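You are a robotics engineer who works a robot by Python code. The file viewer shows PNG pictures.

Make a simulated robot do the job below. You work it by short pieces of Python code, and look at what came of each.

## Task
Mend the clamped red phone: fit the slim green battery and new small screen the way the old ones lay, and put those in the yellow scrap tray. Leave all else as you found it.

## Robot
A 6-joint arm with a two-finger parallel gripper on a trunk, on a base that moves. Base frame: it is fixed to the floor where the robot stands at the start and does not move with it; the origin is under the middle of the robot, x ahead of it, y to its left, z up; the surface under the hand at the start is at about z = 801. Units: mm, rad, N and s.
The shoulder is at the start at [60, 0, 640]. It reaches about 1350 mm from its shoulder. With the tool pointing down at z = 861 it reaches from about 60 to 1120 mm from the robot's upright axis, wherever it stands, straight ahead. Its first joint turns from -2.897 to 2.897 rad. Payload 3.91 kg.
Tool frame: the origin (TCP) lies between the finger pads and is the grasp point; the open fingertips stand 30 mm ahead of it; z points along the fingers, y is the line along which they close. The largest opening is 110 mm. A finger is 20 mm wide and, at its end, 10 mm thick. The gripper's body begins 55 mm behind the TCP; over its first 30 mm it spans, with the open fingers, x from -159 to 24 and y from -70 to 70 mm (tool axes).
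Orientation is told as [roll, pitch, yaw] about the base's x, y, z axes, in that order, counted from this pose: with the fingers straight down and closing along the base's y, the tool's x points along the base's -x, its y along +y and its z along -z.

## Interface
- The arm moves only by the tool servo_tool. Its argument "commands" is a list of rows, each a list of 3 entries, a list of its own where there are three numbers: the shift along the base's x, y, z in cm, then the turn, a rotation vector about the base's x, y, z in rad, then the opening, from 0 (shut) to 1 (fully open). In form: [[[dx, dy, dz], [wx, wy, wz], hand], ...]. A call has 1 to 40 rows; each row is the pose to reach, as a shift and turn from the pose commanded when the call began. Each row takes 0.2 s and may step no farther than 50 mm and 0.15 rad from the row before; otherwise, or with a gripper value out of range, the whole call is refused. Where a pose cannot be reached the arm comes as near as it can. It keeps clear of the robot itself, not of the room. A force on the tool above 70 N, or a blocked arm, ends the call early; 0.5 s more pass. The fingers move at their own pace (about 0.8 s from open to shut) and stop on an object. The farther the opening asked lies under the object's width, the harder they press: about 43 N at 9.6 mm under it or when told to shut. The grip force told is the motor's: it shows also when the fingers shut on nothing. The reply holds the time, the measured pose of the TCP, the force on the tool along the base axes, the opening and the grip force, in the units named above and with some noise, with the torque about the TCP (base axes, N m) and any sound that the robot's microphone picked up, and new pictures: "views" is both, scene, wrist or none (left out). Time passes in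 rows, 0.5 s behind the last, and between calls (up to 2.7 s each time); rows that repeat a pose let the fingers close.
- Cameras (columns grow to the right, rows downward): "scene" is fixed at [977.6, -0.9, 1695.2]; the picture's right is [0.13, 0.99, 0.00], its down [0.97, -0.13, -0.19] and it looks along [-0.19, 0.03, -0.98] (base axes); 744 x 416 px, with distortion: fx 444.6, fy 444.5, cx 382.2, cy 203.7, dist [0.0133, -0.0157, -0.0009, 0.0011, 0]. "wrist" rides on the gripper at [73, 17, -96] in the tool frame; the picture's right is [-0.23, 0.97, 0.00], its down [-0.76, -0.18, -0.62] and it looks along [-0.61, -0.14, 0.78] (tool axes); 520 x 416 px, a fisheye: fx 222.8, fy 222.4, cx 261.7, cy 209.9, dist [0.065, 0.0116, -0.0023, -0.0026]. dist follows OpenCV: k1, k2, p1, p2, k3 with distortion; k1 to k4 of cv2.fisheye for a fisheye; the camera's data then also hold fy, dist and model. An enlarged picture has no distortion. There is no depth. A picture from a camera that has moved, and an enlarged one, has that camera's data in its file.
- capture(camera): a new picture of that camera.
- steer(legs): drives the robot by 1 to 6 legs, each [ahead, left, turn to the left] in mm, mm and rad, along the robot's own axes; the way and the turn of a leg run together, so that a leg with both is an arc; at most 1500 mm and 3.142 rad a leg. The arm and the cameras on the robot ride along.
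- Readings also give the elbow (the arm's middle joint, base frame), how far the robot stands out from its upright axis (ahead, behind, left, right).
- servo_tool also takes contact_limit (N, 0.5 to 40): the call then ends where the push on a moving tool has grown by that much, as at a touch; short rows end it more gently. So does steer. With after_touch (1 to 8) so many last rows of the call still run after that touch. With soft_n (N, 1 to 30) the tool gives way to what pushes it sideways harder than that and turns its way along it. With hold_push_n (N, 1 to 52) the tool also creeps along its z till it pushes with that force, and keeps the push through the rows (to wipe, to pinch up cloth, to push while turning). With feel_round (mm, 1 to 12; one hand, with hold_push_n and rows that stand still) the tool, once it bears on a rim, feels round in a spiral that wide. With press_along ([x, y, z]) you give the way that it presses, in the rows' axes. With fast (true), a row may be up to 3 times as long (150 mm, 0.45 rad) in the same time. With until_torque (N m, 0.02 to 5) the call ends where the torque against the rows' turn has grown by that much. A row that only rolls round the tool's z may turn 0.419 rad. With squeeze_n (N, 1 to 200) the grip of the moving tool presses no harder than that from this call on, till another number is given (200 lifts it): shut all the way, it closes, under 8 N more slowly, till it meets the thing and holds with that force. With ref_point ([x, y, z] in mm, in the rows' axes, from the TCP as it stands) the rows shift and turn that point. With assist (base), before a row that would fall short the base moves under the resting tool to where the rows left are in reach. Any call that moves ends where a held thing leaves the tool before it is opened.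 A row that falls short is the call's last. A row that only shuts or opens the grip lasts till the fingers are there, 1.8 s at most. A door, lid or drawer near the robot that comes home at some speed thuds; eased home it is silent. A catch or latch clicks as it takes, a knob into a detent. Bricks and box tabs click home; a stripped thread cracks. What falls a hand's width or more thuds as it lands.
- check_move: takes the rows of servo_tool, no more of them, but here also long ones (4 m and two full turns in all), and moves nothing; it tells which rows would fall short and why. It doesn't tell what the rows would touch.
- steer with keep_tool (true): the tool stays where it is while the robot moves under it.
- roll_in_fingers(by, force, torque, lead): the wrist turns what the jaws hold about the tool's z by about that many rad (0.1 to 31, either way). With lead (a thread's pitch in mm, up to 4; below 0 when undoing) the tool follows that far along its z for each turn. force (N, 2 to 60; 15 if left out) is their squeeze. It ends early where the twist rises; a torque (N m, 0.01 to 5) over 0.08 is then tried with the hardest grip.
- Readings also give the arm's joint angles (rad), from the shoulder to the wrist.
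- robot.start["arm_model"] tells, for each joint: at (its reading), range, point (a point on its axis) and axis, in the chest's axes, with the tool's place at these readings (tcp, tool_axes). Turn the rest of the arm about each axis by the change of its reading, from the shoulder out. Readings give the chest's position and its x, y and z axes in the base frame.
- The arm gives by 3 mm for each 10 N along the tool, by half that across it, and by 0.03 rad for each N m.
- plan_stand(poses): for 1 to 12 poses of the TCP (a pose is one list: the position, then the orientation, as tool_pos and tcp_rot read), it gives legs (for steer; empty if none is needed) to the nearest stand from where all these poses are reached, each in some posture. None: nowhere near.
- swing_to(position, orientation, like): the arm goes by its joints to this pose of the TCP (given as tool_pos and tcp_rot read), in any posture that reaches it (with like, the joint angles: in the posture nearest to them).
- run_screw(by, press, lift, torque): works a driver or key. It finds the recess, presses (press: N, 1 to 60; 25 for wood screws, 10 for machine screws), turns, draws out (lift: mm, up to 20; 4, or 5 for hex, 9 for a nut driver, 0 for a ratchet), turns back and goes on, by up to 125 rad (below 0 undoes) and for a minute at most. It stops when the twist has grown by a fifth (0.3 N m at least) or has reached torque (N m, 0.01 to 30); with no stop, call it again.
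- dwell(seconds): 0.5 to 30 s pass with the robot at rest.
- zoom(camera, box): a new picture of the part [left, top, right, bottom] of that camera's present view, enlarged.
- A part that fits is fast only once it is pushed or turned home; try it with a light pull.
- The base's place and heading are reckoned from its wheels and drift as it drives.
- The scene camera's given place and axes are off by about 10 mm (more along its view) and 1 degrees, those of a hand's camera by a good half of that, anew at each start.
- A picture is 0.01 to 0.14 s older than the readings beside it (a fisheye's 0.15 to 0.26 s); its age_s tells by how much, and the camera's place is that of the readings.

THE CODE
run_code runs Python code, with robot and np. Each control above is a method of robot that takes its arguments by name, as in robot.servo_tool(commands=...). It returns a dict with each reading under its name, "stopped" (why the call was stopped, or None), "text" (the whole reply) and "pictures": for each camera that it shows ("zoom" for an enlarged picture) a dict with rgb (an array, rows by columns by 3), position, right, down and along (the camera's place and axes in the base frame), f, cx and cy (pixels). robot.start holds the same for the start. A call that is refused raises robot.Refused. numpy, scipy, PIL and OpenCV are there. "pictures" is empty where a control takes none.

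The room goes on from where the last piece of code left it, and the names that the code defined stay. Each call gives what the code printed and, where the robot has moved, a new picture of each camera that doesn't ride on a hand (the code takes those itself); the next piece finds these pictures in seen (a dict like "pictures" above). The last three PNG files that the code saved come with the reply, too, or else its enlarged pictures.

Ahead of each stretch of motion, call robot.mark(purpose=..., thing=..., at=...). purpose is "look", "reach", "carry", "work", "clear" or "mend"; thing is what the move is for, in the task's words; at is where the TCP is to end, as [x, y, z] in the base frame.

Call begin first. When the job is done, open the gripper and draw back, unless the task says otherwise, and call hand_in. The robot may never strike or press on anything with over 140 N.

Request:
begin()

```text
The code runs in /workdir/runs/start0.
time: 0.0
tool_pos: [604.7, 164.0, 972.9]
tcp_rot: [0.001, -0.001, -0.001]
ft_force: [0.5, 0.0, 0.1]
torque: [-0.01, -0.01, -0.01]
width: 110.0
grasp_force: 0.1
joint angles: [-0.293, -0.044, 0.0, 1.798, 0.0, 1.386, 0.293]
elbow: [78.9, 5.3, 1233.7]
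robot x, y, heading: [2.8, 0.4, 0.001]
stands out: [767.0, 305.0, 305.0, 305.0]
chest position: [61.5, 0.7, 639.0]
chest axes: [[1.0, 0.0, -0.0027], [0.0, 1.0, -0.0005], [0.0027, 0.0005, 1.0]]
at 0 s; pictures: scene
```

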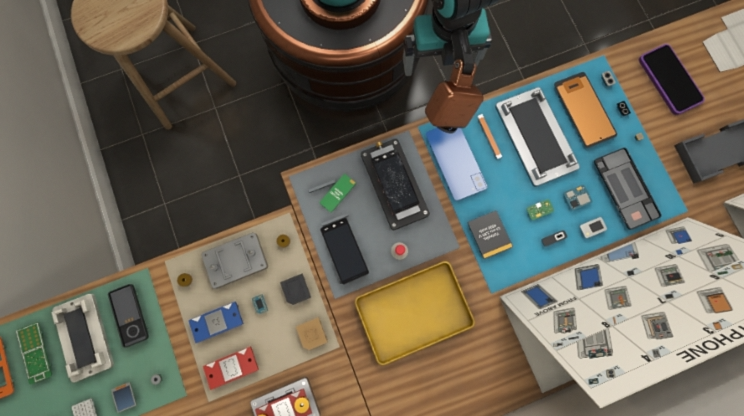

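```python
print(robot.start.keys())
for k,v in robot.start.items():
    if k!='pictures': print(k, v)
r=robot.zoom(camera='scene', box=[290,120,470,300])
print(r['text'])
from PIL import Image
Image.fromarray(r['pictures']['zoom']['rgb']).save('z1.png')
print({k:v for k,v in r['pictures']['zoom'].items() if k!='rgb'}, r['pictures']['zoom']['rgb'].shape)
r=robot.capture(camera='wrist')
Image.fromarray(r['pictures']['wrist']['rgb']).save('w1.png')
print({k:v for k,v in r['pictures']['wrist'].items() if k!='rgb'})
r=robot.zoom(camera='scene', box=[160,220,400,416])
Image.fromarray(r['pictures']['zoom']['rgb']).save('z2.png')
```

```text
dict_keys(['stopped', 'text', 'time', 'tool_pos', 'tcp_rot', 'ft_force', 'torque', 'width', 'grasp_force', 'joint angles', 'elbow', 'robot x, y, heading', 'stands out', 'chest position', 'chest axes', 'pictures', 'arm_model'])
stopped None
text time: 0.0
tool_pos: [604.7, 164.0, 972.9]
tcp_rot: [0.001, -0.001, -0.001]
ft_force: [0.5, 0.0, 0.1]
torque: [-0.01, -0.01, -0.01]
width: 110.0
grasp_force: 0.1
joint angles: [-0.293, -0.044, 0.0, 1.798, 0.0, 1.386, 0.293]
elbow: [78.9, 5.3, 1233.7]
robot x, y, heading: [2.8, 0.4, 0.001]
stands out: [767.0, 305.0, 305.0, 305.0]
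chest position: [61.5, 0.7, 639.0]
chest axes: [[1.0, 0.0, -0.0027], [0.0, 1.0, -0.0005], [0.0027, 0.0005, 1.0]]
time 0.0
tool_pos [604.7, 164.0, 972.9]
tcp_rot [0.001, -0.001, -0.001]
ft_force [0.5, 0.0, 0.1]
torque [-0.01, -0.01, -0.01]
width 110.0
grasp_force 0.1
joint angles [-0.293, -0.044, 0.0, 1.798, 0.0, 1.386, 0.293]
elbow [78.9, 5.3, 1233.7]
robot x, y, heading [2.8, 0.4, 0.001]
stands out [767.0, 305.0, 305.0, 305.0]
chest position [61.5, 0.7, 639.0]
chest axes [[1.0, 0.0, -0.0027], [0.0, 1.0, -0.0005], [0.0027, 0.0005, 1.0]]
arm_model {'at': [-0.29287, -0.04433, 0.0, 1.79856, -0.0007, 1.38562, 0.29304], 'range': [[-2.86234, 2.86234], [-1.46608, 2.05949], [0.0, 0.0], [0.03491, 2.56563], [-2.86234, 2.86234], [-2.00713, 2.00713], [-3.00197, 3.00197]], 'point': [[-1.3, -0.3, -149.3], [-1.8, -0.3, 0.7], [-9.8, -2.7, 178.3], [15.7, 5.1, 595.0], [188.5, 57.2, 609.1], [539.0, 162.8, 542.2], [539.3, 162.9, 472.3]], 'axis': [[0.0027, 0.0005, -1.0], [-0.2886, 0.9574, -0.0003], [0.0, 0.0, 0.0], [-0.2886, 0.9574, -0.0003], [0.9419, 0.2839, -0.1795], [-0.2887, 0.9574, -0.0009], [0.0048, 0.0005, -1.0]], 'slides': [False, False, False, False, False, False, False], 'tcp': [540.0, 162.9, 337.3], 'tool_axes': [[-1.0, 0.0001, -0.0048], [0.0001, 1.0, 0.0005], [0.0048, 0.0005, -1.0]]}
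2.32 times; it has an f, cx and cy of its own
{'position': array([ 9.7760e+02, -9.0000e-01,  1.6952e+03]), 'right': array([0.1344, 0.9909, 0.    ]), 'down': array([ 0.9724, -0.1319, -0.1923]), 'along': array([-0.1906,  0.0258, -0.9813]), 'f': 1029.9, 'cx': 377.1, 'cy': 193.7, 'age_s': 0.04} (417, 744, 3)
{'position': array([ 531.8,  181.6, 1069.2]), 'right': array([ 2.261e-01,  9.741e-01, -2.000e-04]), 'down': array([ 0.7626, -0.1768,  0.6222]), 'along': array([ 0.606 , -0.1408, -0.7829]), 'f': 222.8, 'cx': 261.7, 'cy': 209.9, 'fy': 222.4, 'dist': array([ 0.065 ,  0.0116, -0.0023, -0.0026]), 'model': 'fisheye', 'age_s': 0.214}
at 0 s; pictures: z1.png, w1.png, z2.png
```

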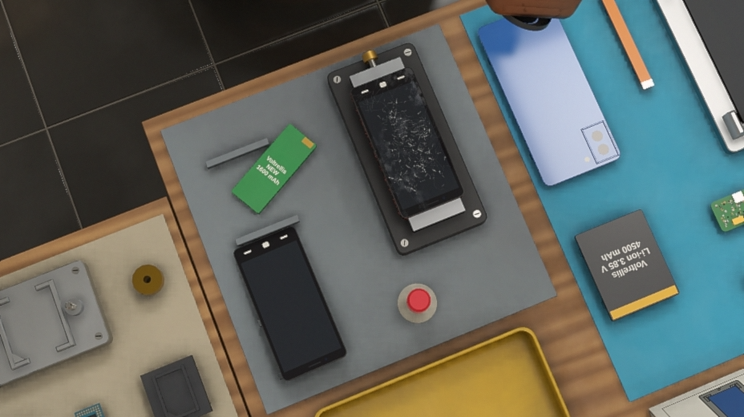

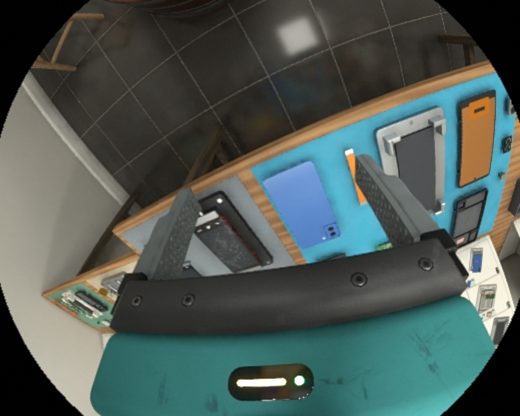

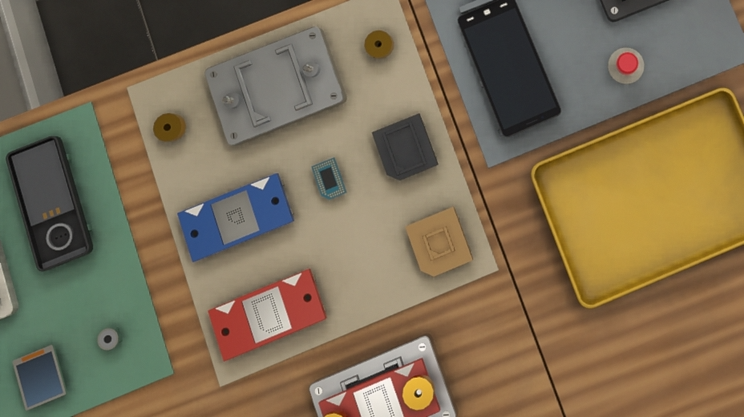

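```python
def Z(box,name,cam='scene'):
    r=robot.zoom(camera=cam, box=box)
    p=r['pictures']['zoom']
    im=Image.fromarray(p['rgb'])
    im.save(name)
    print(name, r['text'], p['rgb'].shape, p['f'],p['cx'],p['cy'])
    return p
import cv2
def up(p,name,s=2,crop=None):
    im=p['rgb']
    if crop is not None: im=im[crop[1]:crop[3],crop[0]:crop[2]]
    Image.fromarray(cv2.resize(im,None,fx=s,fy=s,interpolation=cv2.INTER_CUBIC)).save(name)
pa=Z([345,135,445,235],'z1.png'); up(pa,'z1.png',2,[150,0,600,417])
pb=Z([300,160,370,225],'z2.png'); up(pb,'z2.png',2)
pc=Z([310,205,420,290],'z3.png'); up(pc,'z3.png',2)
```

```text
z1.png 4.17 times; it has an f, cx and cy of its own (417, 744, 3) 1853.3 318.6 286.2
z2.png 6.41 times; it has an f, cx and cy of its own (417, 744, 3) 2851.4 674.6 280.2
z3.png 4.91 times; it has an f, cx and cy of its own (417, 744, 3) 2181.3 456.3 -6.7
at 0 s; pictures: z1.png, z2.png, z3.png
```

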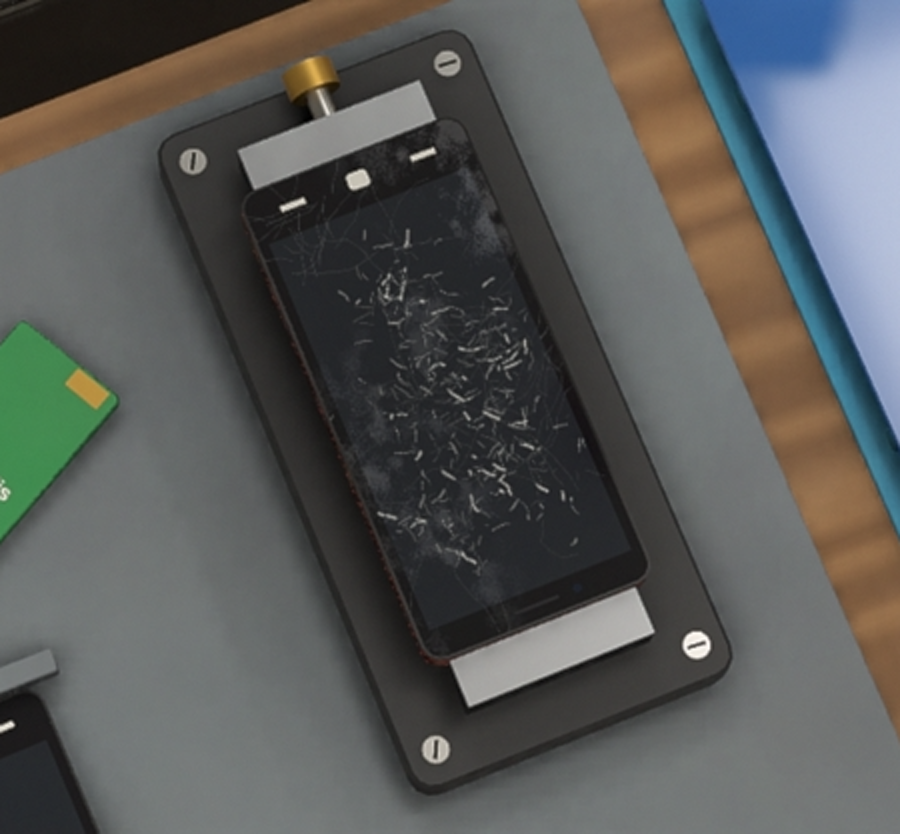

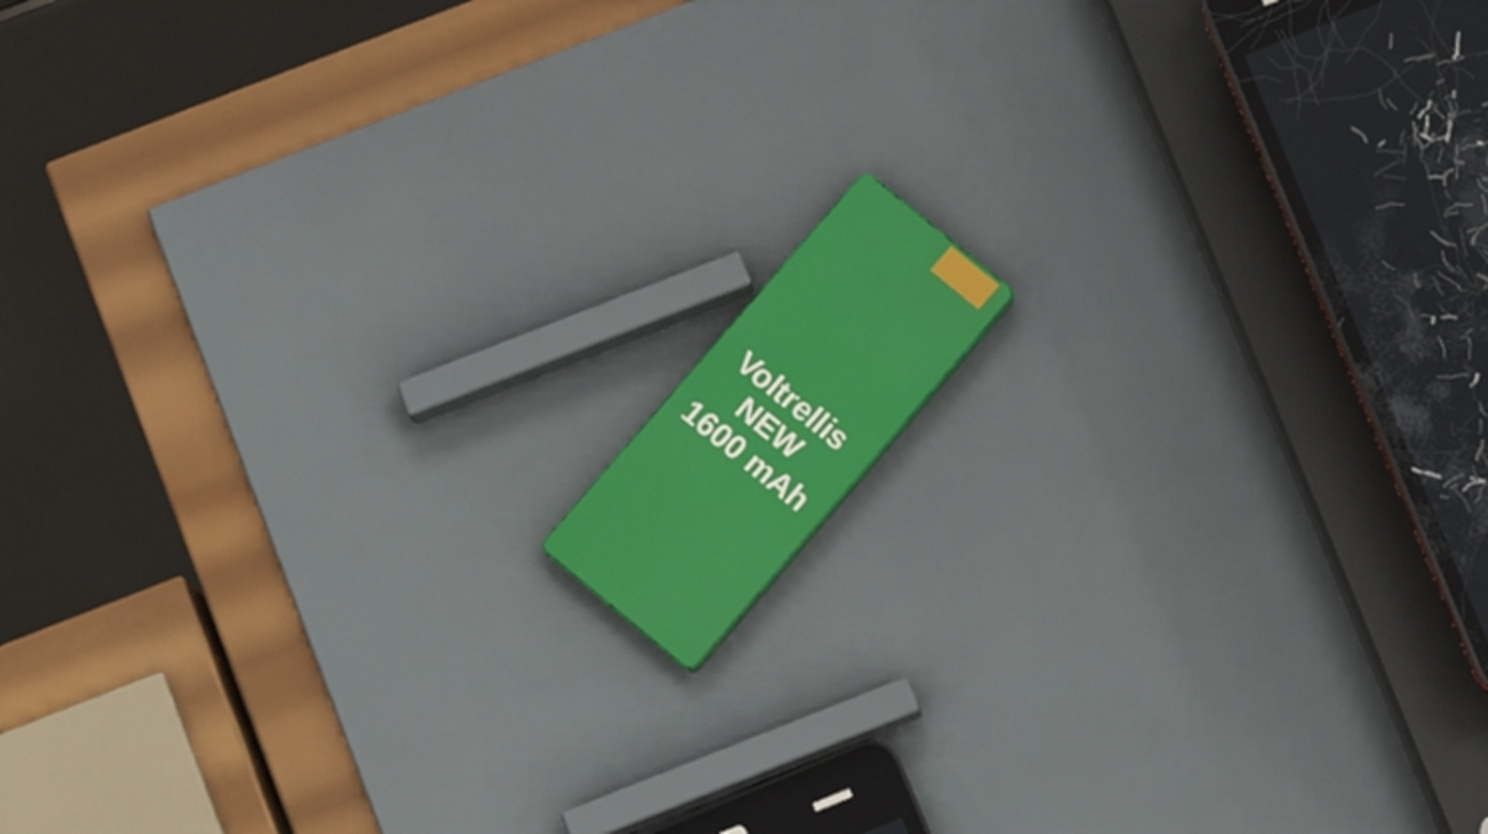

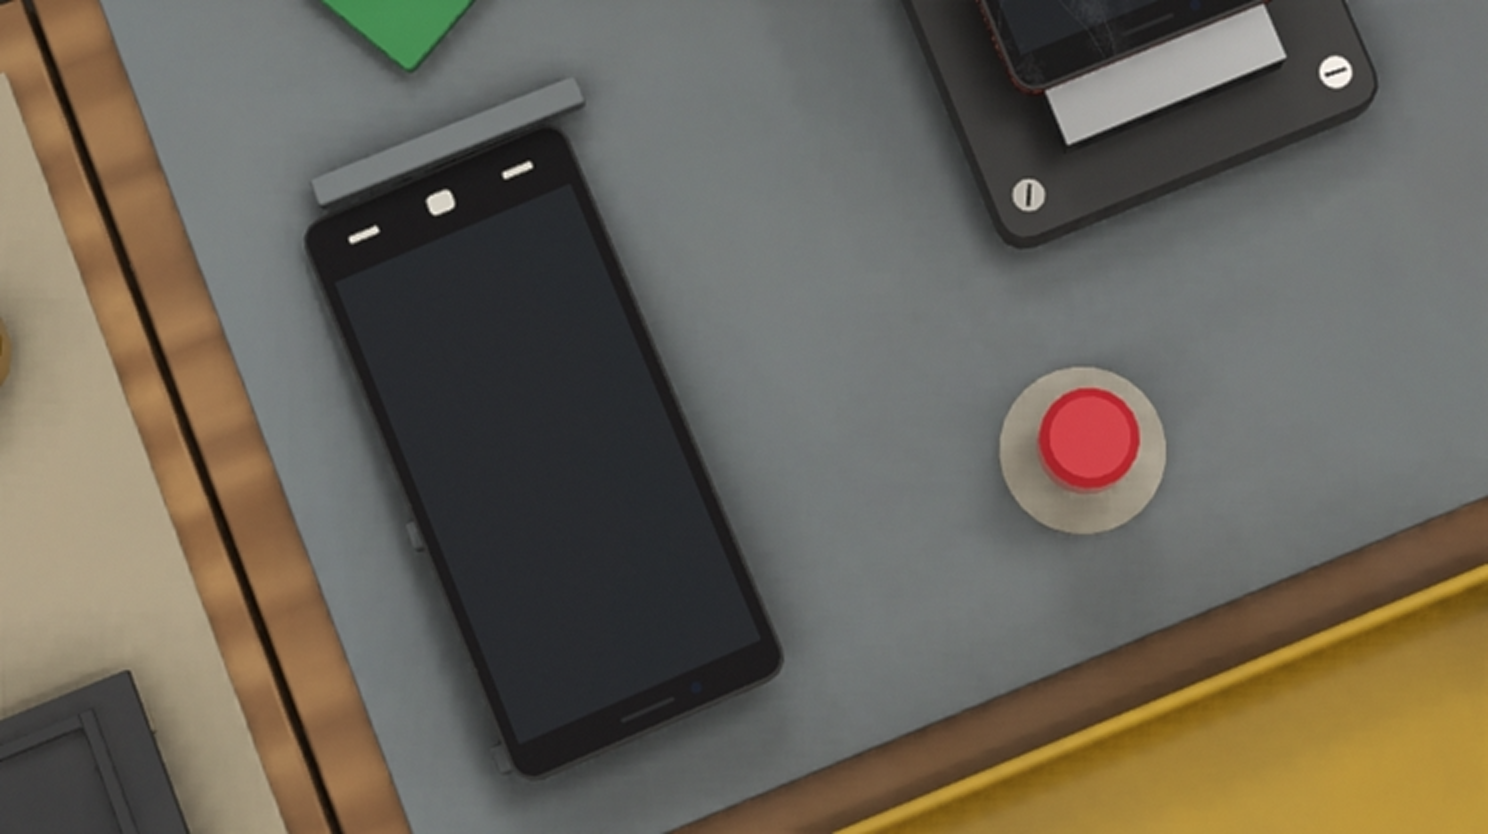

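```python
p=Z([495,215,744,416],'z1.png'); up(p,'z1.png',2)
p=Z([340,240,490,380],'z2.png'); up(p,'z2.png',2)
p=Z([170,160,300,290],'z3.png','wrist'); up(p,'z3.png',2)
```

```text
z1.png 2.07 times; it has an f, cx and cy of its own (417, 744, 3) 920.5 -58.8 -23.4
z2.png 2.98 times; it has an f, cx and cy of its own (417, 744, 3) 1324.4 274.6 -108.1
z3.png 3.70 times; it has an f, cx and cy of its own (520, 520, 3) 825.4 370.3 196.8
at 0 s; pictures: z1.png, z2.png, z3.png
```

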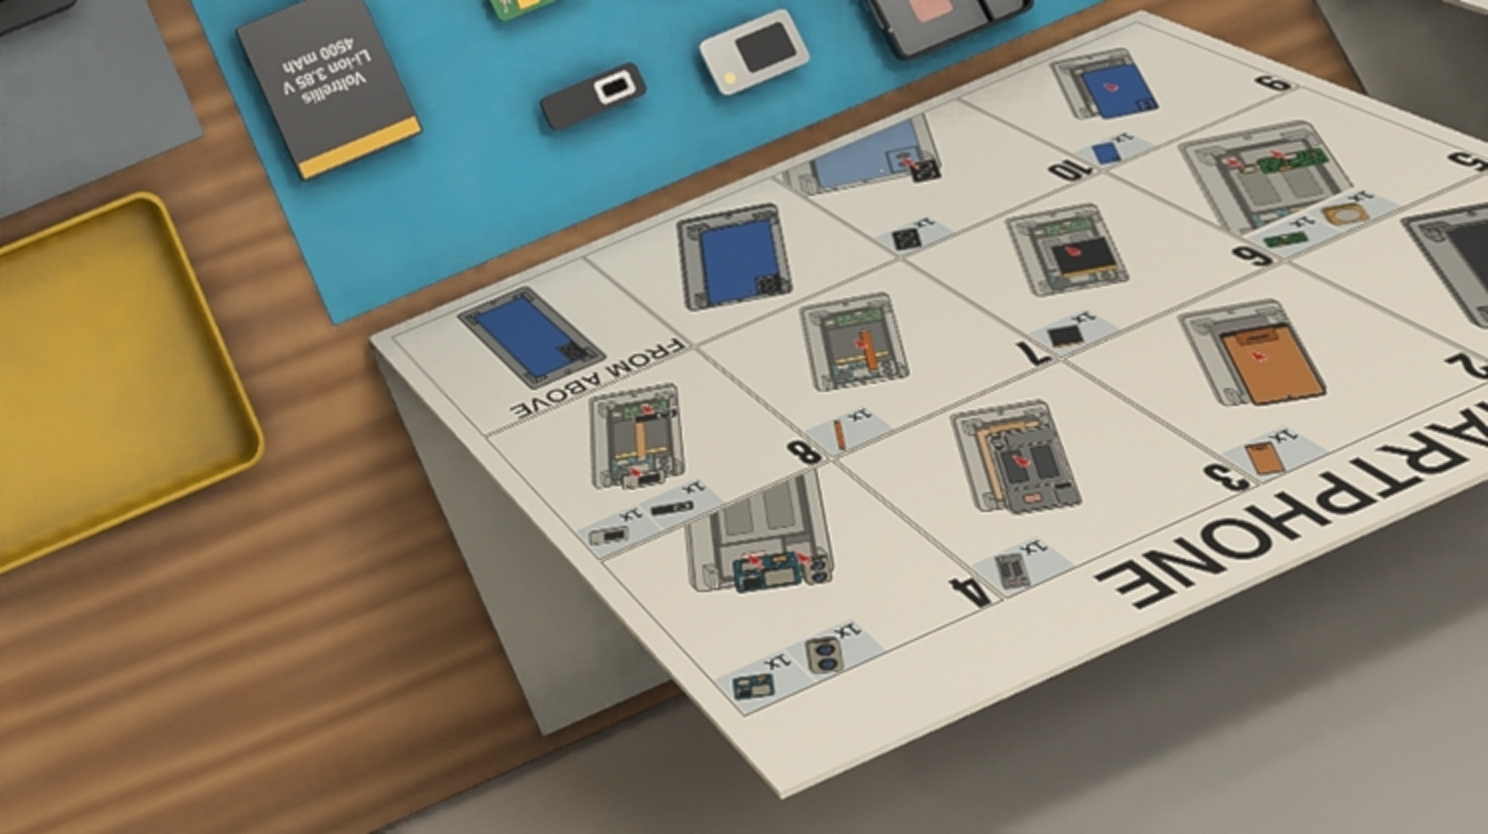

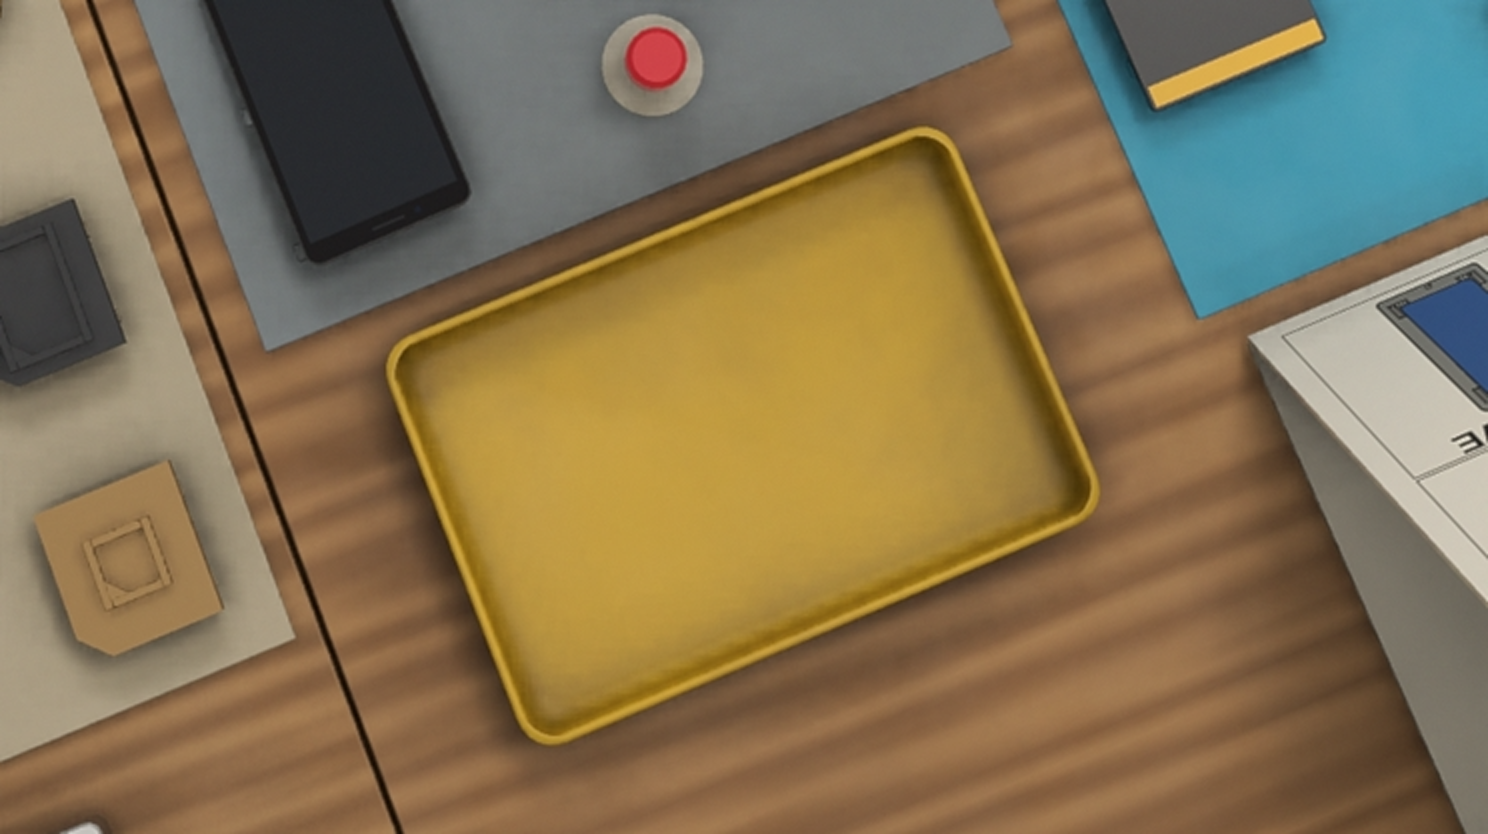

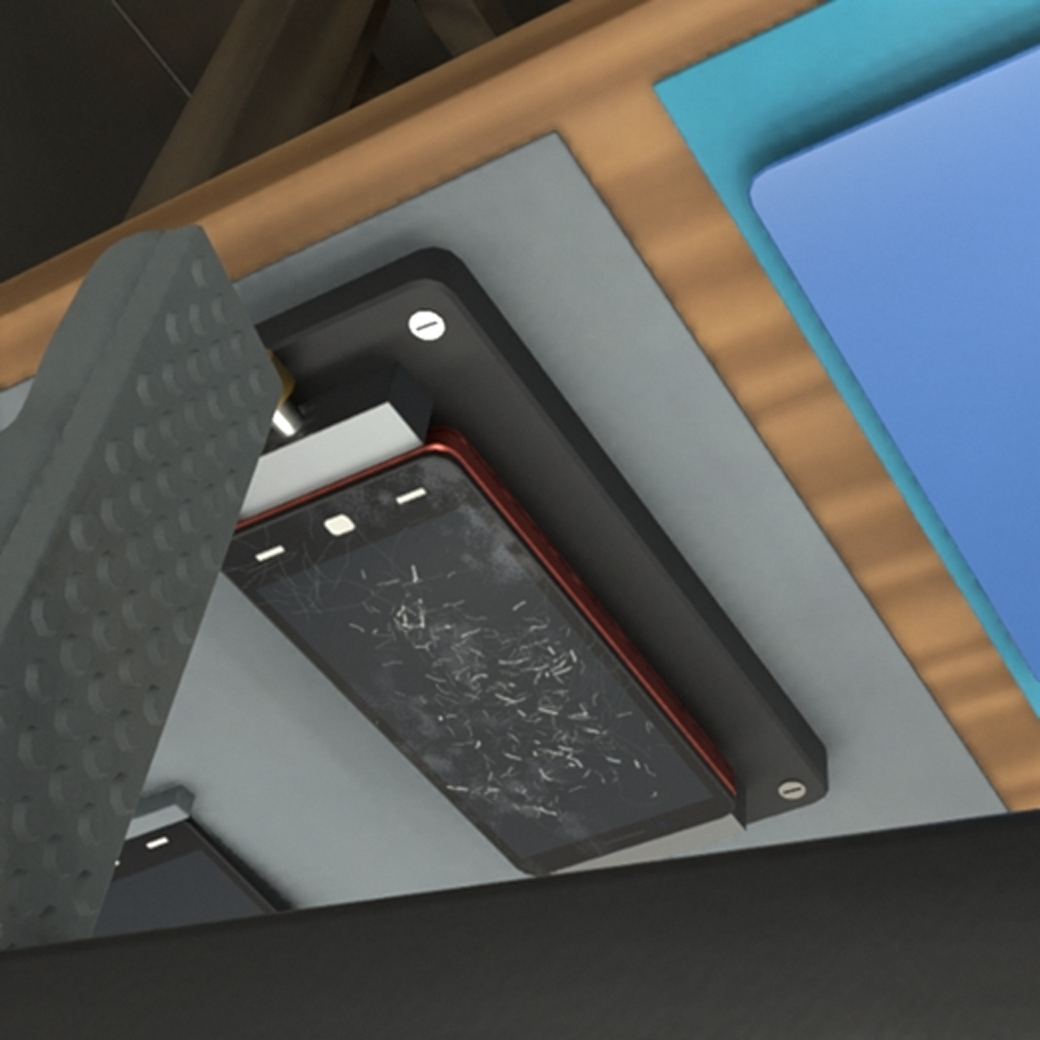

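```python
np.set_printoptions(precision=2,suppress=True,linewidth=150)
def ray(p,u,v):
    x=(u-p['cx'])/p['f']; y=(v-p['cy'])/p.get('fy',p['f'])
    if p.get('model')=='fisheye':
        q=cv2.fisheye.undistortPoints(np.array([[[x,y]]],float),np.eye(3),np.array(p['dist'],float))[0,0]; x,y=q
    elif 'dist' in p and p['dist'] is not None:
        q=cv2.undistortPoints(np.array([[[x,y]]],float),np.eye(3),np.array(p['dist'],float))[0,0]; x,y=q
    d=np.array(p['right'])*x+np.array(p['down'])*y+np.array(p['along'])
    return np.array(p['position'],float), d/np.linalg.norm(d)
def onz(p,u,v,z):
    o,d=ray(p,u,v); return o+d*(z-o[2])/d[2]
def proj(p,X):
    X=np.array(X,float)-np.array(p['position'])
    c=np.array([X@p['right'],X@p['down'],X@p['along']])
    return np.array([p['cx']+p['f']*c[0]/c[2],p['cy']+p['f']*c[1]/c[2]])
def tri(rays):
    A=np.zeros((3,3));b=np.zeros(3)
    for o,d in rays:
        M=np.eye(3)-np.outer(d,d);A+=M;b+=M@o
    X=np.linalg.solve(A,b)
    return X,[round(float(np.linalg.norm(np.cross(X-o,d))),2) for o,d in rays]
pw0=p
print({k:v for k,v in pw0.items() if k!='rgb'})
h=lambda u,v:((u+.5)/2-.5,(v+.5)/2-.5)
ha=lambda u,v:((u+.5)/2-.5+150,(v+.5)/2-.5)
for n,a,w in [('screw NL',(447,63),(427,325)),('screw FL',(696,645),(791,790)),('home',(358,180),(340,524)),('dashL',(423,154),(411,496)),('dashR',(293,205),(270,554))]:
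    print(n,tri([ray(pa,*ha(*a)),ray(pw0,*h(*w))]))
print('new dash',tri([ray(pc,*h(517,170)),ray(pw0,*h(157,843))]))
for z in (803,825):
    print('z',z)
    for n,a in [('ph',(237,195)),('ph',(460,113)),('ph',(655,578)),('ph',(428,665)),('scr',(193,161)),('scr',(447,63)),('scr',(696,645)),('scr',(436,749))]: print(n,onz(pa,*ha(*a),z))
for n,a in [('bat',(868,171)),('bat',(1015,290)),('bat',(693,671)),('bat',(542,548)),('rib',(400,385)),('rib',(738,251))]: print(n,onz(pb,*h(*a),808))
for n,a in [('ns',(298,222)),('ns',(562,120)),('ns',(790,672)),('ns',(520,785)),('cup',(1083,450)),('cupl',(1000,450)),('cupr',(1166,450)),('knob',(1089,438)),('knobl',(1039,438)),('knobr',(1139,438))]: print(n,onz(pc,*h(*a),808))
```

```text
{'position': array([ 531.8,  181.6, 1069.2]), 'right': array([ 0.23,  0.97, -0.  ]), 'down': array([ 0.76, -0.18,  0.62]), 'along': array([ 0.61, -0.14, -0.78]), 'f': 825.4, 'cx': 370.3, 'cy': 196.8, 'age_s': 0.214}
screw NL (array([689.56,  75.08, 823.01]), [10.22, 10.22])
screw FL (array([839.03, 113.24, 822.1 ]), [8.87, 8.87])
home (array([721.01,  48.44, 837.41]), [10.18, 10.18])
dashL (array([716.55,  64.81, 838.43]), [10.03, 10.03])
dashR (array([725.43,  32.02, 837.3 ]), [10.26, 10.26])
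new dash (array([838.16, -54.15, 809.93]), [10.56, 10.56])
z 803
ph [705.41  10.54 803.  ]
ph [691.69  68.86 803.  ]
ph [816.03  99.49 803.  ]
ph [829.97  41.32 803.  ]
scr [695.14   0.75 803.  ]
scr [678.22  67.46 803.  ]
scr [833.86 106.9  803.  ]
scr [850.73  40.37 803.  ]
z 825
ph [712.12  10.25 825.  ]
ph [698.74  67.14 825.  ]
ph [820.01  97.01 825.  ]
ph [833.61  40.28 825.  ]
scr [702.1    0.71 825.  ]
scr [685.6   65.78 825.  ]
scr [837.41 104.24 825.  ]
scr [853.86  39.35 825.  ]
bat [731.61 -45.69 808.  ]
bat [754.3  -24.71 808.  ]
bat [808.9  -82.73 808.  ]
bat [ 785.99 -104.24  808.  ]
rib [ 756.59 -123.83  808.  ]
rib [741.96 -67.9  808.  ]
ns [ 836.97 -109.17  808.  ]
ns [823.2 -53.  808. ]
ns [941.   -20.96 808.  ]
ns [955.9  -77.37 808.  ]
cup [904.81  43.73 808.  ]
cupl [902.54  27.04 808.  ]
cupr [907.07  60.43 808.  ]
knob [902.56  45.29 808.  ]
knobl [901.2   35.22 808.  ]
knobr [903.93  55.35 808.  ]
at 0 s; pictures: none, as the robot has not moved
```

```python
import pickle
DB={}
def zz(cam,box,key=None):
    r=robot.zoom(camera=cam,box=[int(b) for b in box]); p=r['pictures']['zoom']
    for k in ('tool_pos','tcp_rot','width','time'):
        if k in r: p[k]=r[k]
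    if key: DB[key]=p
    return p
r=robot.capture(camera='wrist'); print(r.keys()); print(r['text'])
DB['w0']=r['pictures']['wrist']
r=robot.capture(camera='scene'); DB['s0']=r['pictures']['scene']
np.set_printoptions(precision=5)
for i in range(3):
    p=robot.capture(camera='wrist')['pictures']['wrist']; print(p['position'],p['right'],p['down'],p['along'])
np.set_printoptions(precision=2)
p=zz('wrist',[130,170,230,290],'w0_fR'); up(p,'z1.png',2)
p=zz('wrist',[340,140,460,260],'w0_fL'); up(p,'z2.png',2)
p=zz('scene',[395,0,505,140],'s0_hand'); up(p,'z3.png',2)
```

```text
dict_keys(['stopped', 'text', 'taken', 'pictures'])
taken
[ 531.8  181.6 1069.2] [ 0.2261  0.9741 -0.0002] [ 0.7626 -0.1768  0.6222] [ 0.606  -0.1408 -0.7829]
[ 531.8  181.6 1069.2] [ 0.2261  0.9741 -0.0002] [ 0.7626 -0.1768  0.6222] [ 0.606  -0.1408 -0.7829]
[ 531.8  181.6 1069.2] [ 0.2261  0.9741 -0.0002] [ 0.7626 -0.1768  0.6222] [ 0.606  -0.1408 -0.7829]
at 0 s; pictures: z1.png, z2.png, z3.png
```

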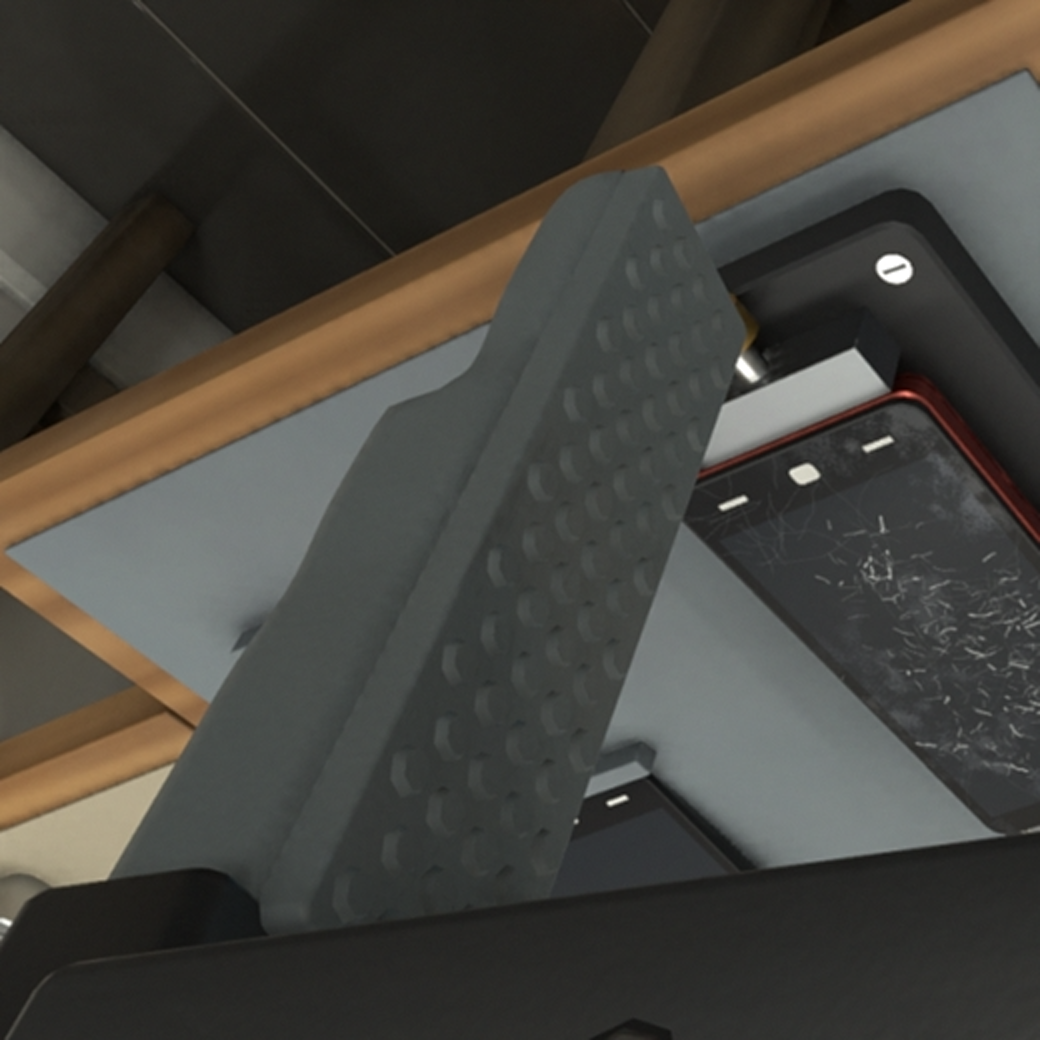

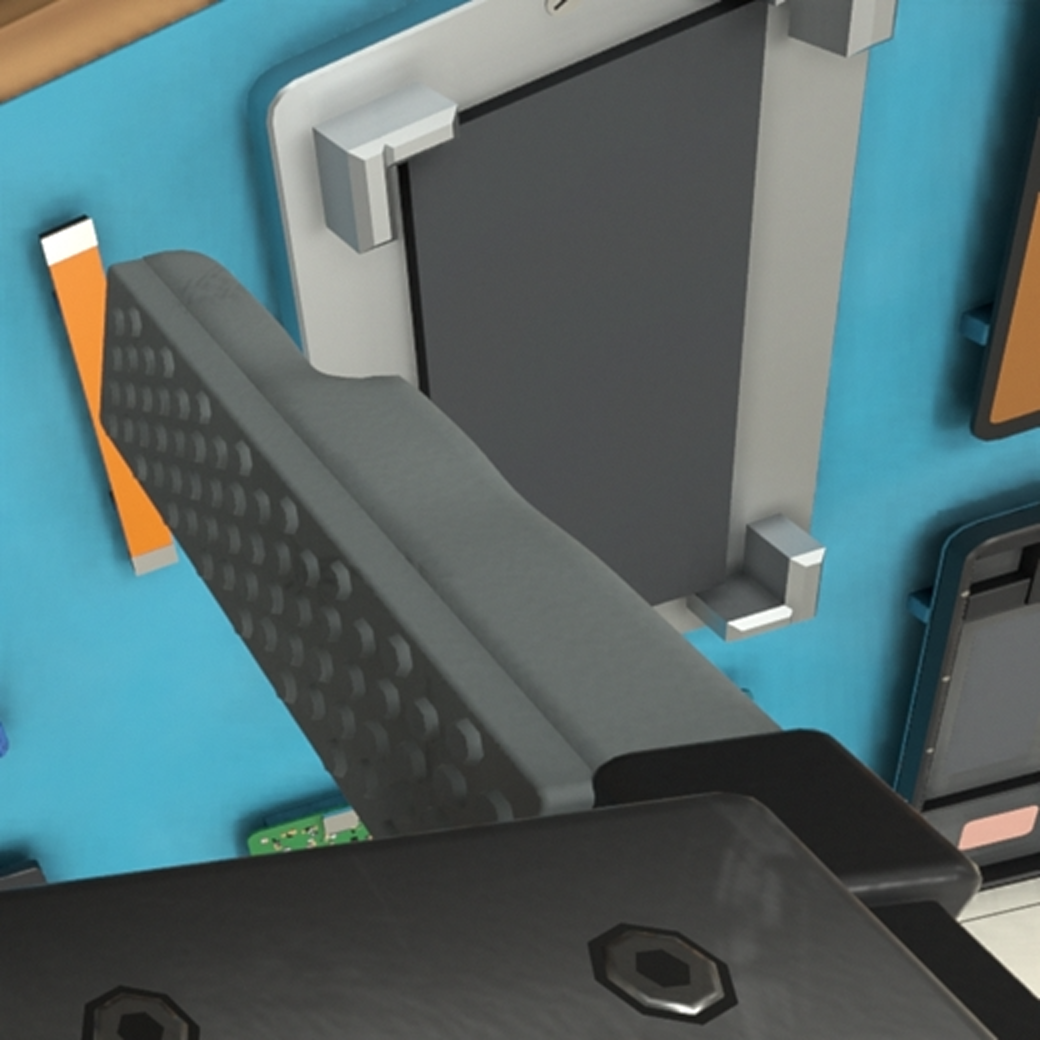

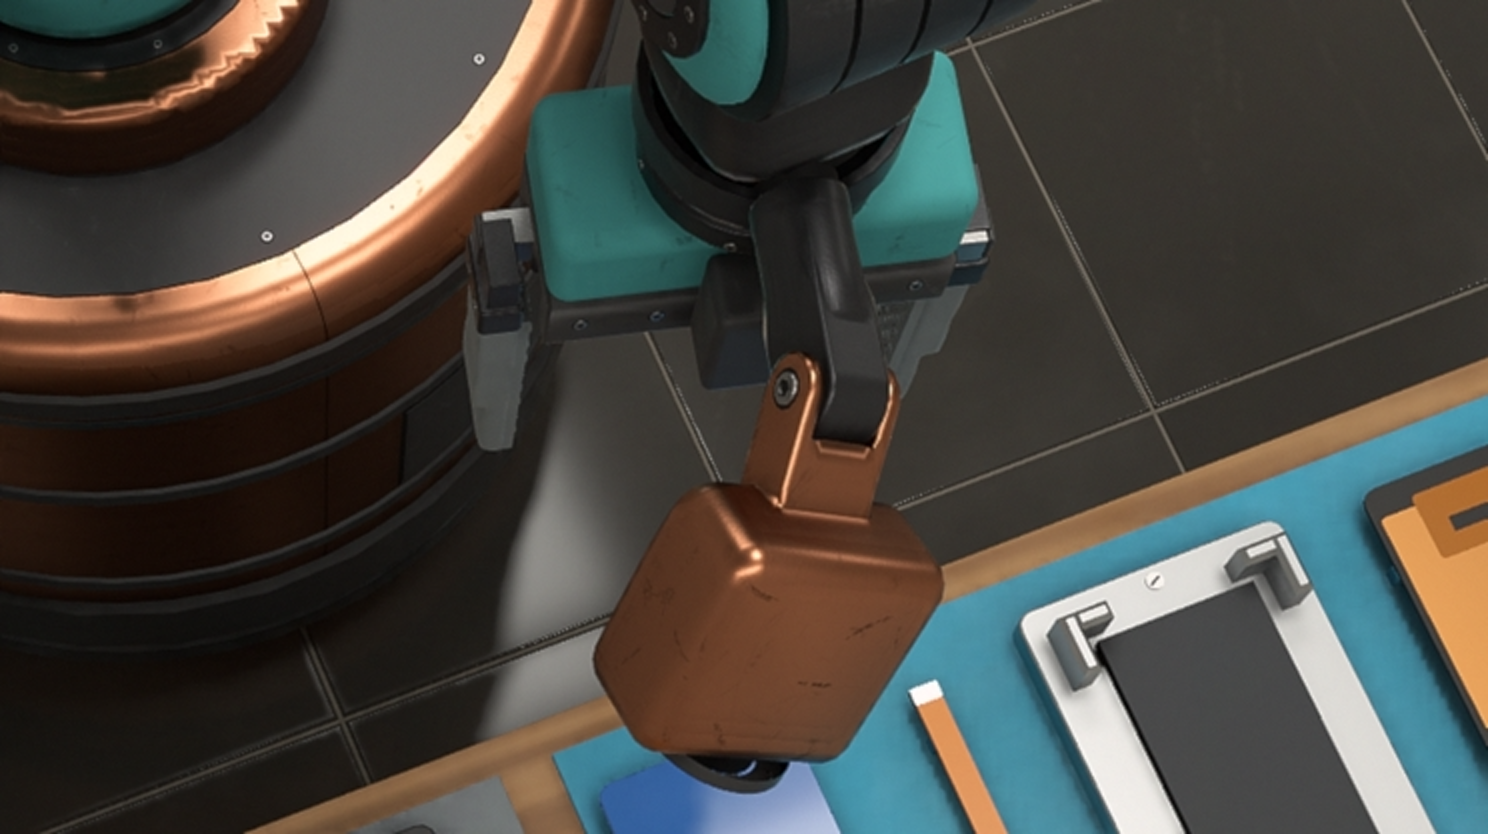

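```python
from scipy.spatial.transform import Rotation as Rot
from scipy.optimize import least_squares
R0=np.diag([-1.,1,-1])
def Rtool(rpy): return Rot.from_euler('xyz',rpy).as_matrix()@R0
T0=np.array(robot.start['tool_pos']); Rt0=Rtool(robot.start['tcp_rot'])
for key,y,obs in [('w0_fR',-55,[(663,168),(745,335)]),('w0_fL',55,[(108,268),(101,420)])]:
    for x,o in zip((10,-10),obs):
        X=T0+Rt0@np.array([x,y,30]); 
        oo,d=ray(DB[key],*h(*o)); ot=Rt0.T@(oo-T0); dt=Rt0.T@d
        print(key,proj(DB[key],X)*2+.5,o, ot+dt*(30-ot[2])/dt[2])
for x in (10,-10):
  for y in (-55,-65):
    X=T0+Rt0@np.array([x,y,30]); print(x,y,proj(DB['s0_hand'],X)*2+.5)
print(onz(DB['s0_hand'],*h(513,447),T0[2]-30), onz(DB['s0_hand'],*h(480,450),T0[2]-30))
p=DB['w0']; Rc=np.c_[p['right'],p['down'],p['along']]
print(Rt0.T@Rc, Rt0.T@(p['position']-T0))
```

```text
w0_fR [566.52 133.56] (663, 168) [  4.86 -48.32  30.  ]
w0_fR [663.81 311.65] (745, 335) [-14.3  -48.65  30.  ]
w0_fL [ 28.02 235.99] (108, 268) [ 4.57 63.13 30.  ]
w0_fL [ 26.59 403.16] (101, 420) [-14.1   63.19  30.  ]
10 -55 [527.78 423.5 ]
10 -65 [495.46 427.54]
-10 -55 [537.42 483.56]
-10 -65 [504.95 487.64]
[601.75 103.37 942.9 ] [601.38  93.23 942.9 ]
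[[-0.23 -0.76 -0.61]
 [ 0.97 -0.18 -0.14]
 [ 0.   -0.62  0.78]] [ 72.82  17.62 -96.36]
at 0 s; pictures: none, as the robot has not moved
```

```python
DB['s0_phone']=pa; DB['s0_bat']=pb; DB['s0_ns']=pc; DB['w0_phone']=pw0
zz('scene',[355,135,430,205],'s0_ph1'); zz('scene',[365,170,440,240],'s0_ph2'); zz('scene',[310,213,380,287],'s0_ns6'); zz('scene',[365,215,435,285],'s0_cup')
zz('scene',[340,240,490,380],'s0_tray'); zz('scene',[280,120,470,305],'s0_mat')
for n,a in [('tray',(380,350)),('tray',(945,115)),('tray',(1108,508)),('tray',(530,755))]: print(n,onz(DB['s0_tray'],*h(*a),820))
print('poster',onz(DB['s0'],500,295,803),onz(DB['s0'],541,392,803),[onz(DB['s0'],599,407,z) for z in (950,1000,1050)])
CMD={'p':T0.copy(),'R':Rot.from_euler('xyz',[0,0,0]),'g':1.0}
LAST={'r':robot.start}
def show(r):
    print('t',r['time'],'pos',r['tool_pos'],'rot',r['tcp_rot'],'F',r['ft_force'],'T',r['torque'],'w',r['width'],'gf',r['grasp_force'],'stop',r['stopped'])
    for l in r['text'].split('\n'):
        if not any(l.startswith(k) for k in ('time','tool_pos','tcp_rot','ft_force','torque','width','grasp_force','joint angles','elbow','robot x','stands out','chest')): print('   >',l)
def rows_from(poses):
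    rows=[]
    for p,R,g in poses:
        rows.append([list(map(float,(np.array(p)-CMD['p'])/10)),list(map(float,(R*CMD['R'].inv()).as_rotvec())),float(np.clip(g,0,1))])
    return rows
def run(poses,**kw):
    r=robot.servo_tool(commands=rows_from(poses),**kw); LAST['r']=r
    if r['stopped'] is None:
        CMD['p']=np.array(poses[-1][0],float); CMD['R']=poses[-1][1]; CMD['g']=poses[-1][2]
    else:
        CMD['p']=np.array(r['tool_pos'],float); CMD['R']=Rot.from_euler('xyz',r['tcp_rot']); CMD['g']=poses[-1][2]
    show(r); return r
def Y(yaw,roll=0,pitch=0): return Rot.from_euler('xyz',[roll,pitch,yaw])
def path(wps,v=150,w=0.55,ease=True,nmin=2):
    # wps: list of (pos,Rot or None,grip or None); eased polyline with rounded corners
    P=[CMD['p']];Rs=[CMD['R']];G=[CMD['g']]
    for p,R,g in wps:
        P.append(np.array(p,float));Rs.append(R if R is not None else Rs[-1]);G.append(g if g is not None else G[-1])
    seg=[max(np.linalg.norm(P[i+1]-P[i])/v,(Rs[i+1]*Rs[i].inv()).magnitude()/w,1e-3) for i in range(len(P)-1)]
    S=np.r_[0,np.cumsum(seg)]; T=S[-1]
    ta=min(0.4,T) if ease else 0
    n=max(nmin,int(np.ceil((T+ta)/0.2)))
    out=[]
    for k in range(1,n+1):
        t=k/n*(T+ta)
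        if not ease: s=t
        elif t<ta: s=t*t/(2*ta)
        elif t>T: s=T-(T+ta-t)**2/(2*ta)
        else: s=t-ta/2
        i=min(np.searchsorted(S,s,side='right')-1,len(seg)-1); f=np.clip((s-S[i])/seg[i],0,1)
        R=Rot.from_rotvec((Rs[i+1]*Rs[i].inv()).as_rotvec()*f)*Rs[i]
        out.append((P[i]+(P[i+1]-P[i])*f,R,G[i]+(G[i+1]-G[i])*f))
    return out
def wshot(key):
    p=robot.capture(camera='wrist')['pictures']['wrist']; r=LAST['r']
    p['tool_pos']=r['tool_pos'];p['tcp_rot']=r['tcp_rot'];p['width']=r['width']; DB[key]=p; return p
print(robot.check_move(commands=rows_from([([918,51,850],Y(0.24),.4),([1050,80,850],Y(0.24),.4),([783,-57,835],Y(-0.8),.4),([783,-57,835],Y(2.34),.4)]))['text'])
robot.mark(purpose='reach',thing='suction cup',at=[918,51,850])
r=run(path([([735,70,915],Y(0.15),1.0)]))
p=wshot('w1'); up(p,'z1.png',2)
```

```text
tray [984.85 -57.27 820.  ]
tray [934.82 135.97 820.  ]
tray [1065.14  167.24  820.  ]
tray [1114.69  -25.79  820.  ]
poster [1016.47  227.02  803.  ] [1202.92  270.05  803.  ] [array([1199.58,  310.58,  950.  ]), array([1184.68,  289.68, 1000.  ]), array([1169.79,  268.78, 1050.  ])]
every row is in reach
t 2.9 pos [734.7, 68.1, 916.3] rot [0.003, 0.0, 0.151] F [-1.1, -0.4, 0.5] T [0.03, -0.02, 0.02] w 110.0 gf 0.1 stop None
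   > joints allow a turn about the tool's z of: [2.967, -2.967]
at 3 s; pictures: scene, z1.png
```

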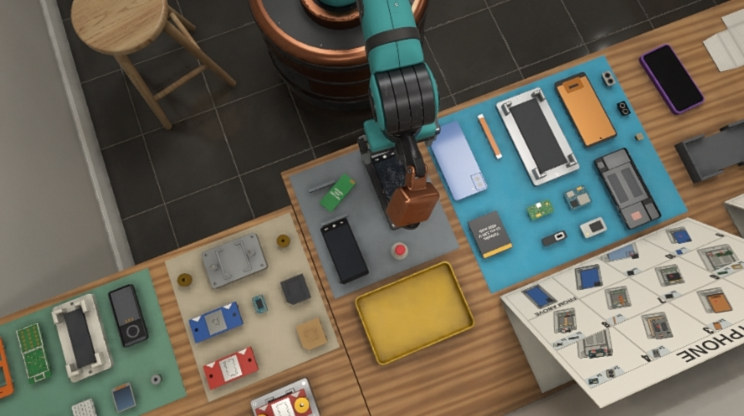

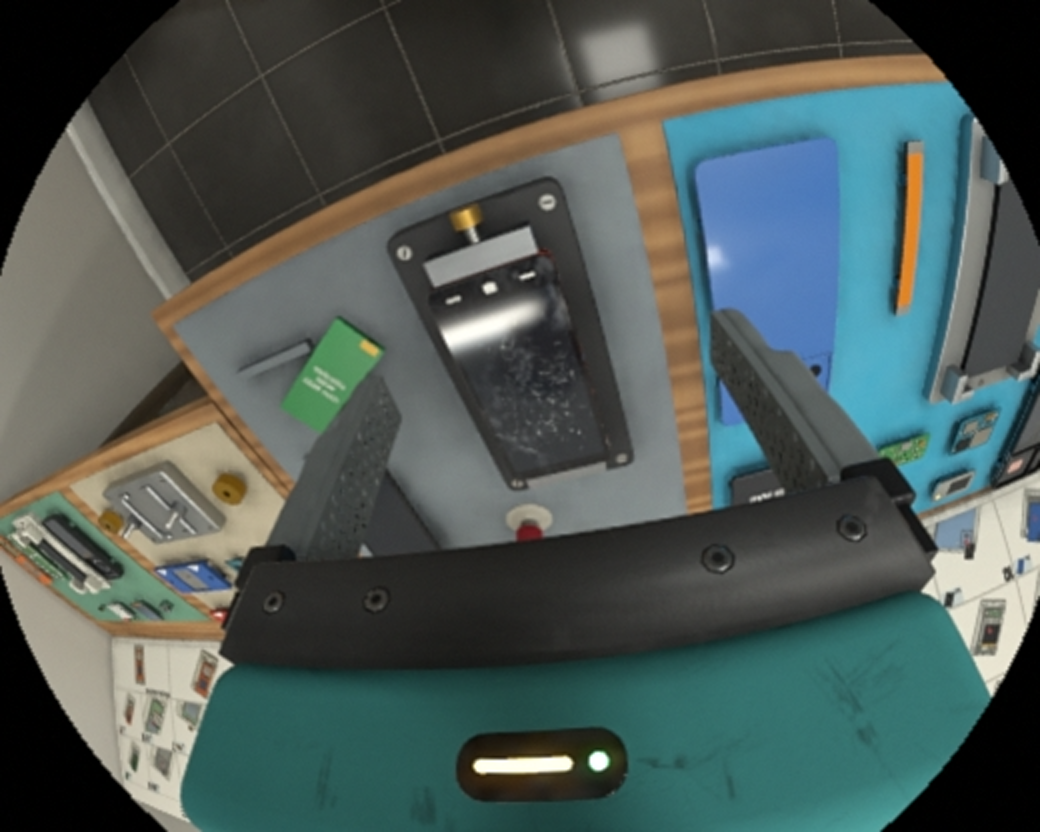

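```python
def wz(box,key,name=None,s=2):
    p=zz('wrist',box,key); r=LAST['r']
    p['tool_pos']=r['tool_pos'];p['tcp_rot']=r['tcp_rot'];p['width']=r['width']
    if name: up(p,name,s)
    return p
wz([190,80,300,190],'w1_a','z1.png'); wz([225,175,325,275],'w1_b','z2.png'); wz([110,140,210,240],'w1_c','z3.png')
wz([170,220,240,290],'w1_d'); wz([280,45,370,135],'w1_e'); wz([70,130,150,210],'w1_f')
zz('scene',[345,110,455,230],'s1_hand')
```

```text
at 3 s; pictures: z1.png, z2.png, z3.png
```

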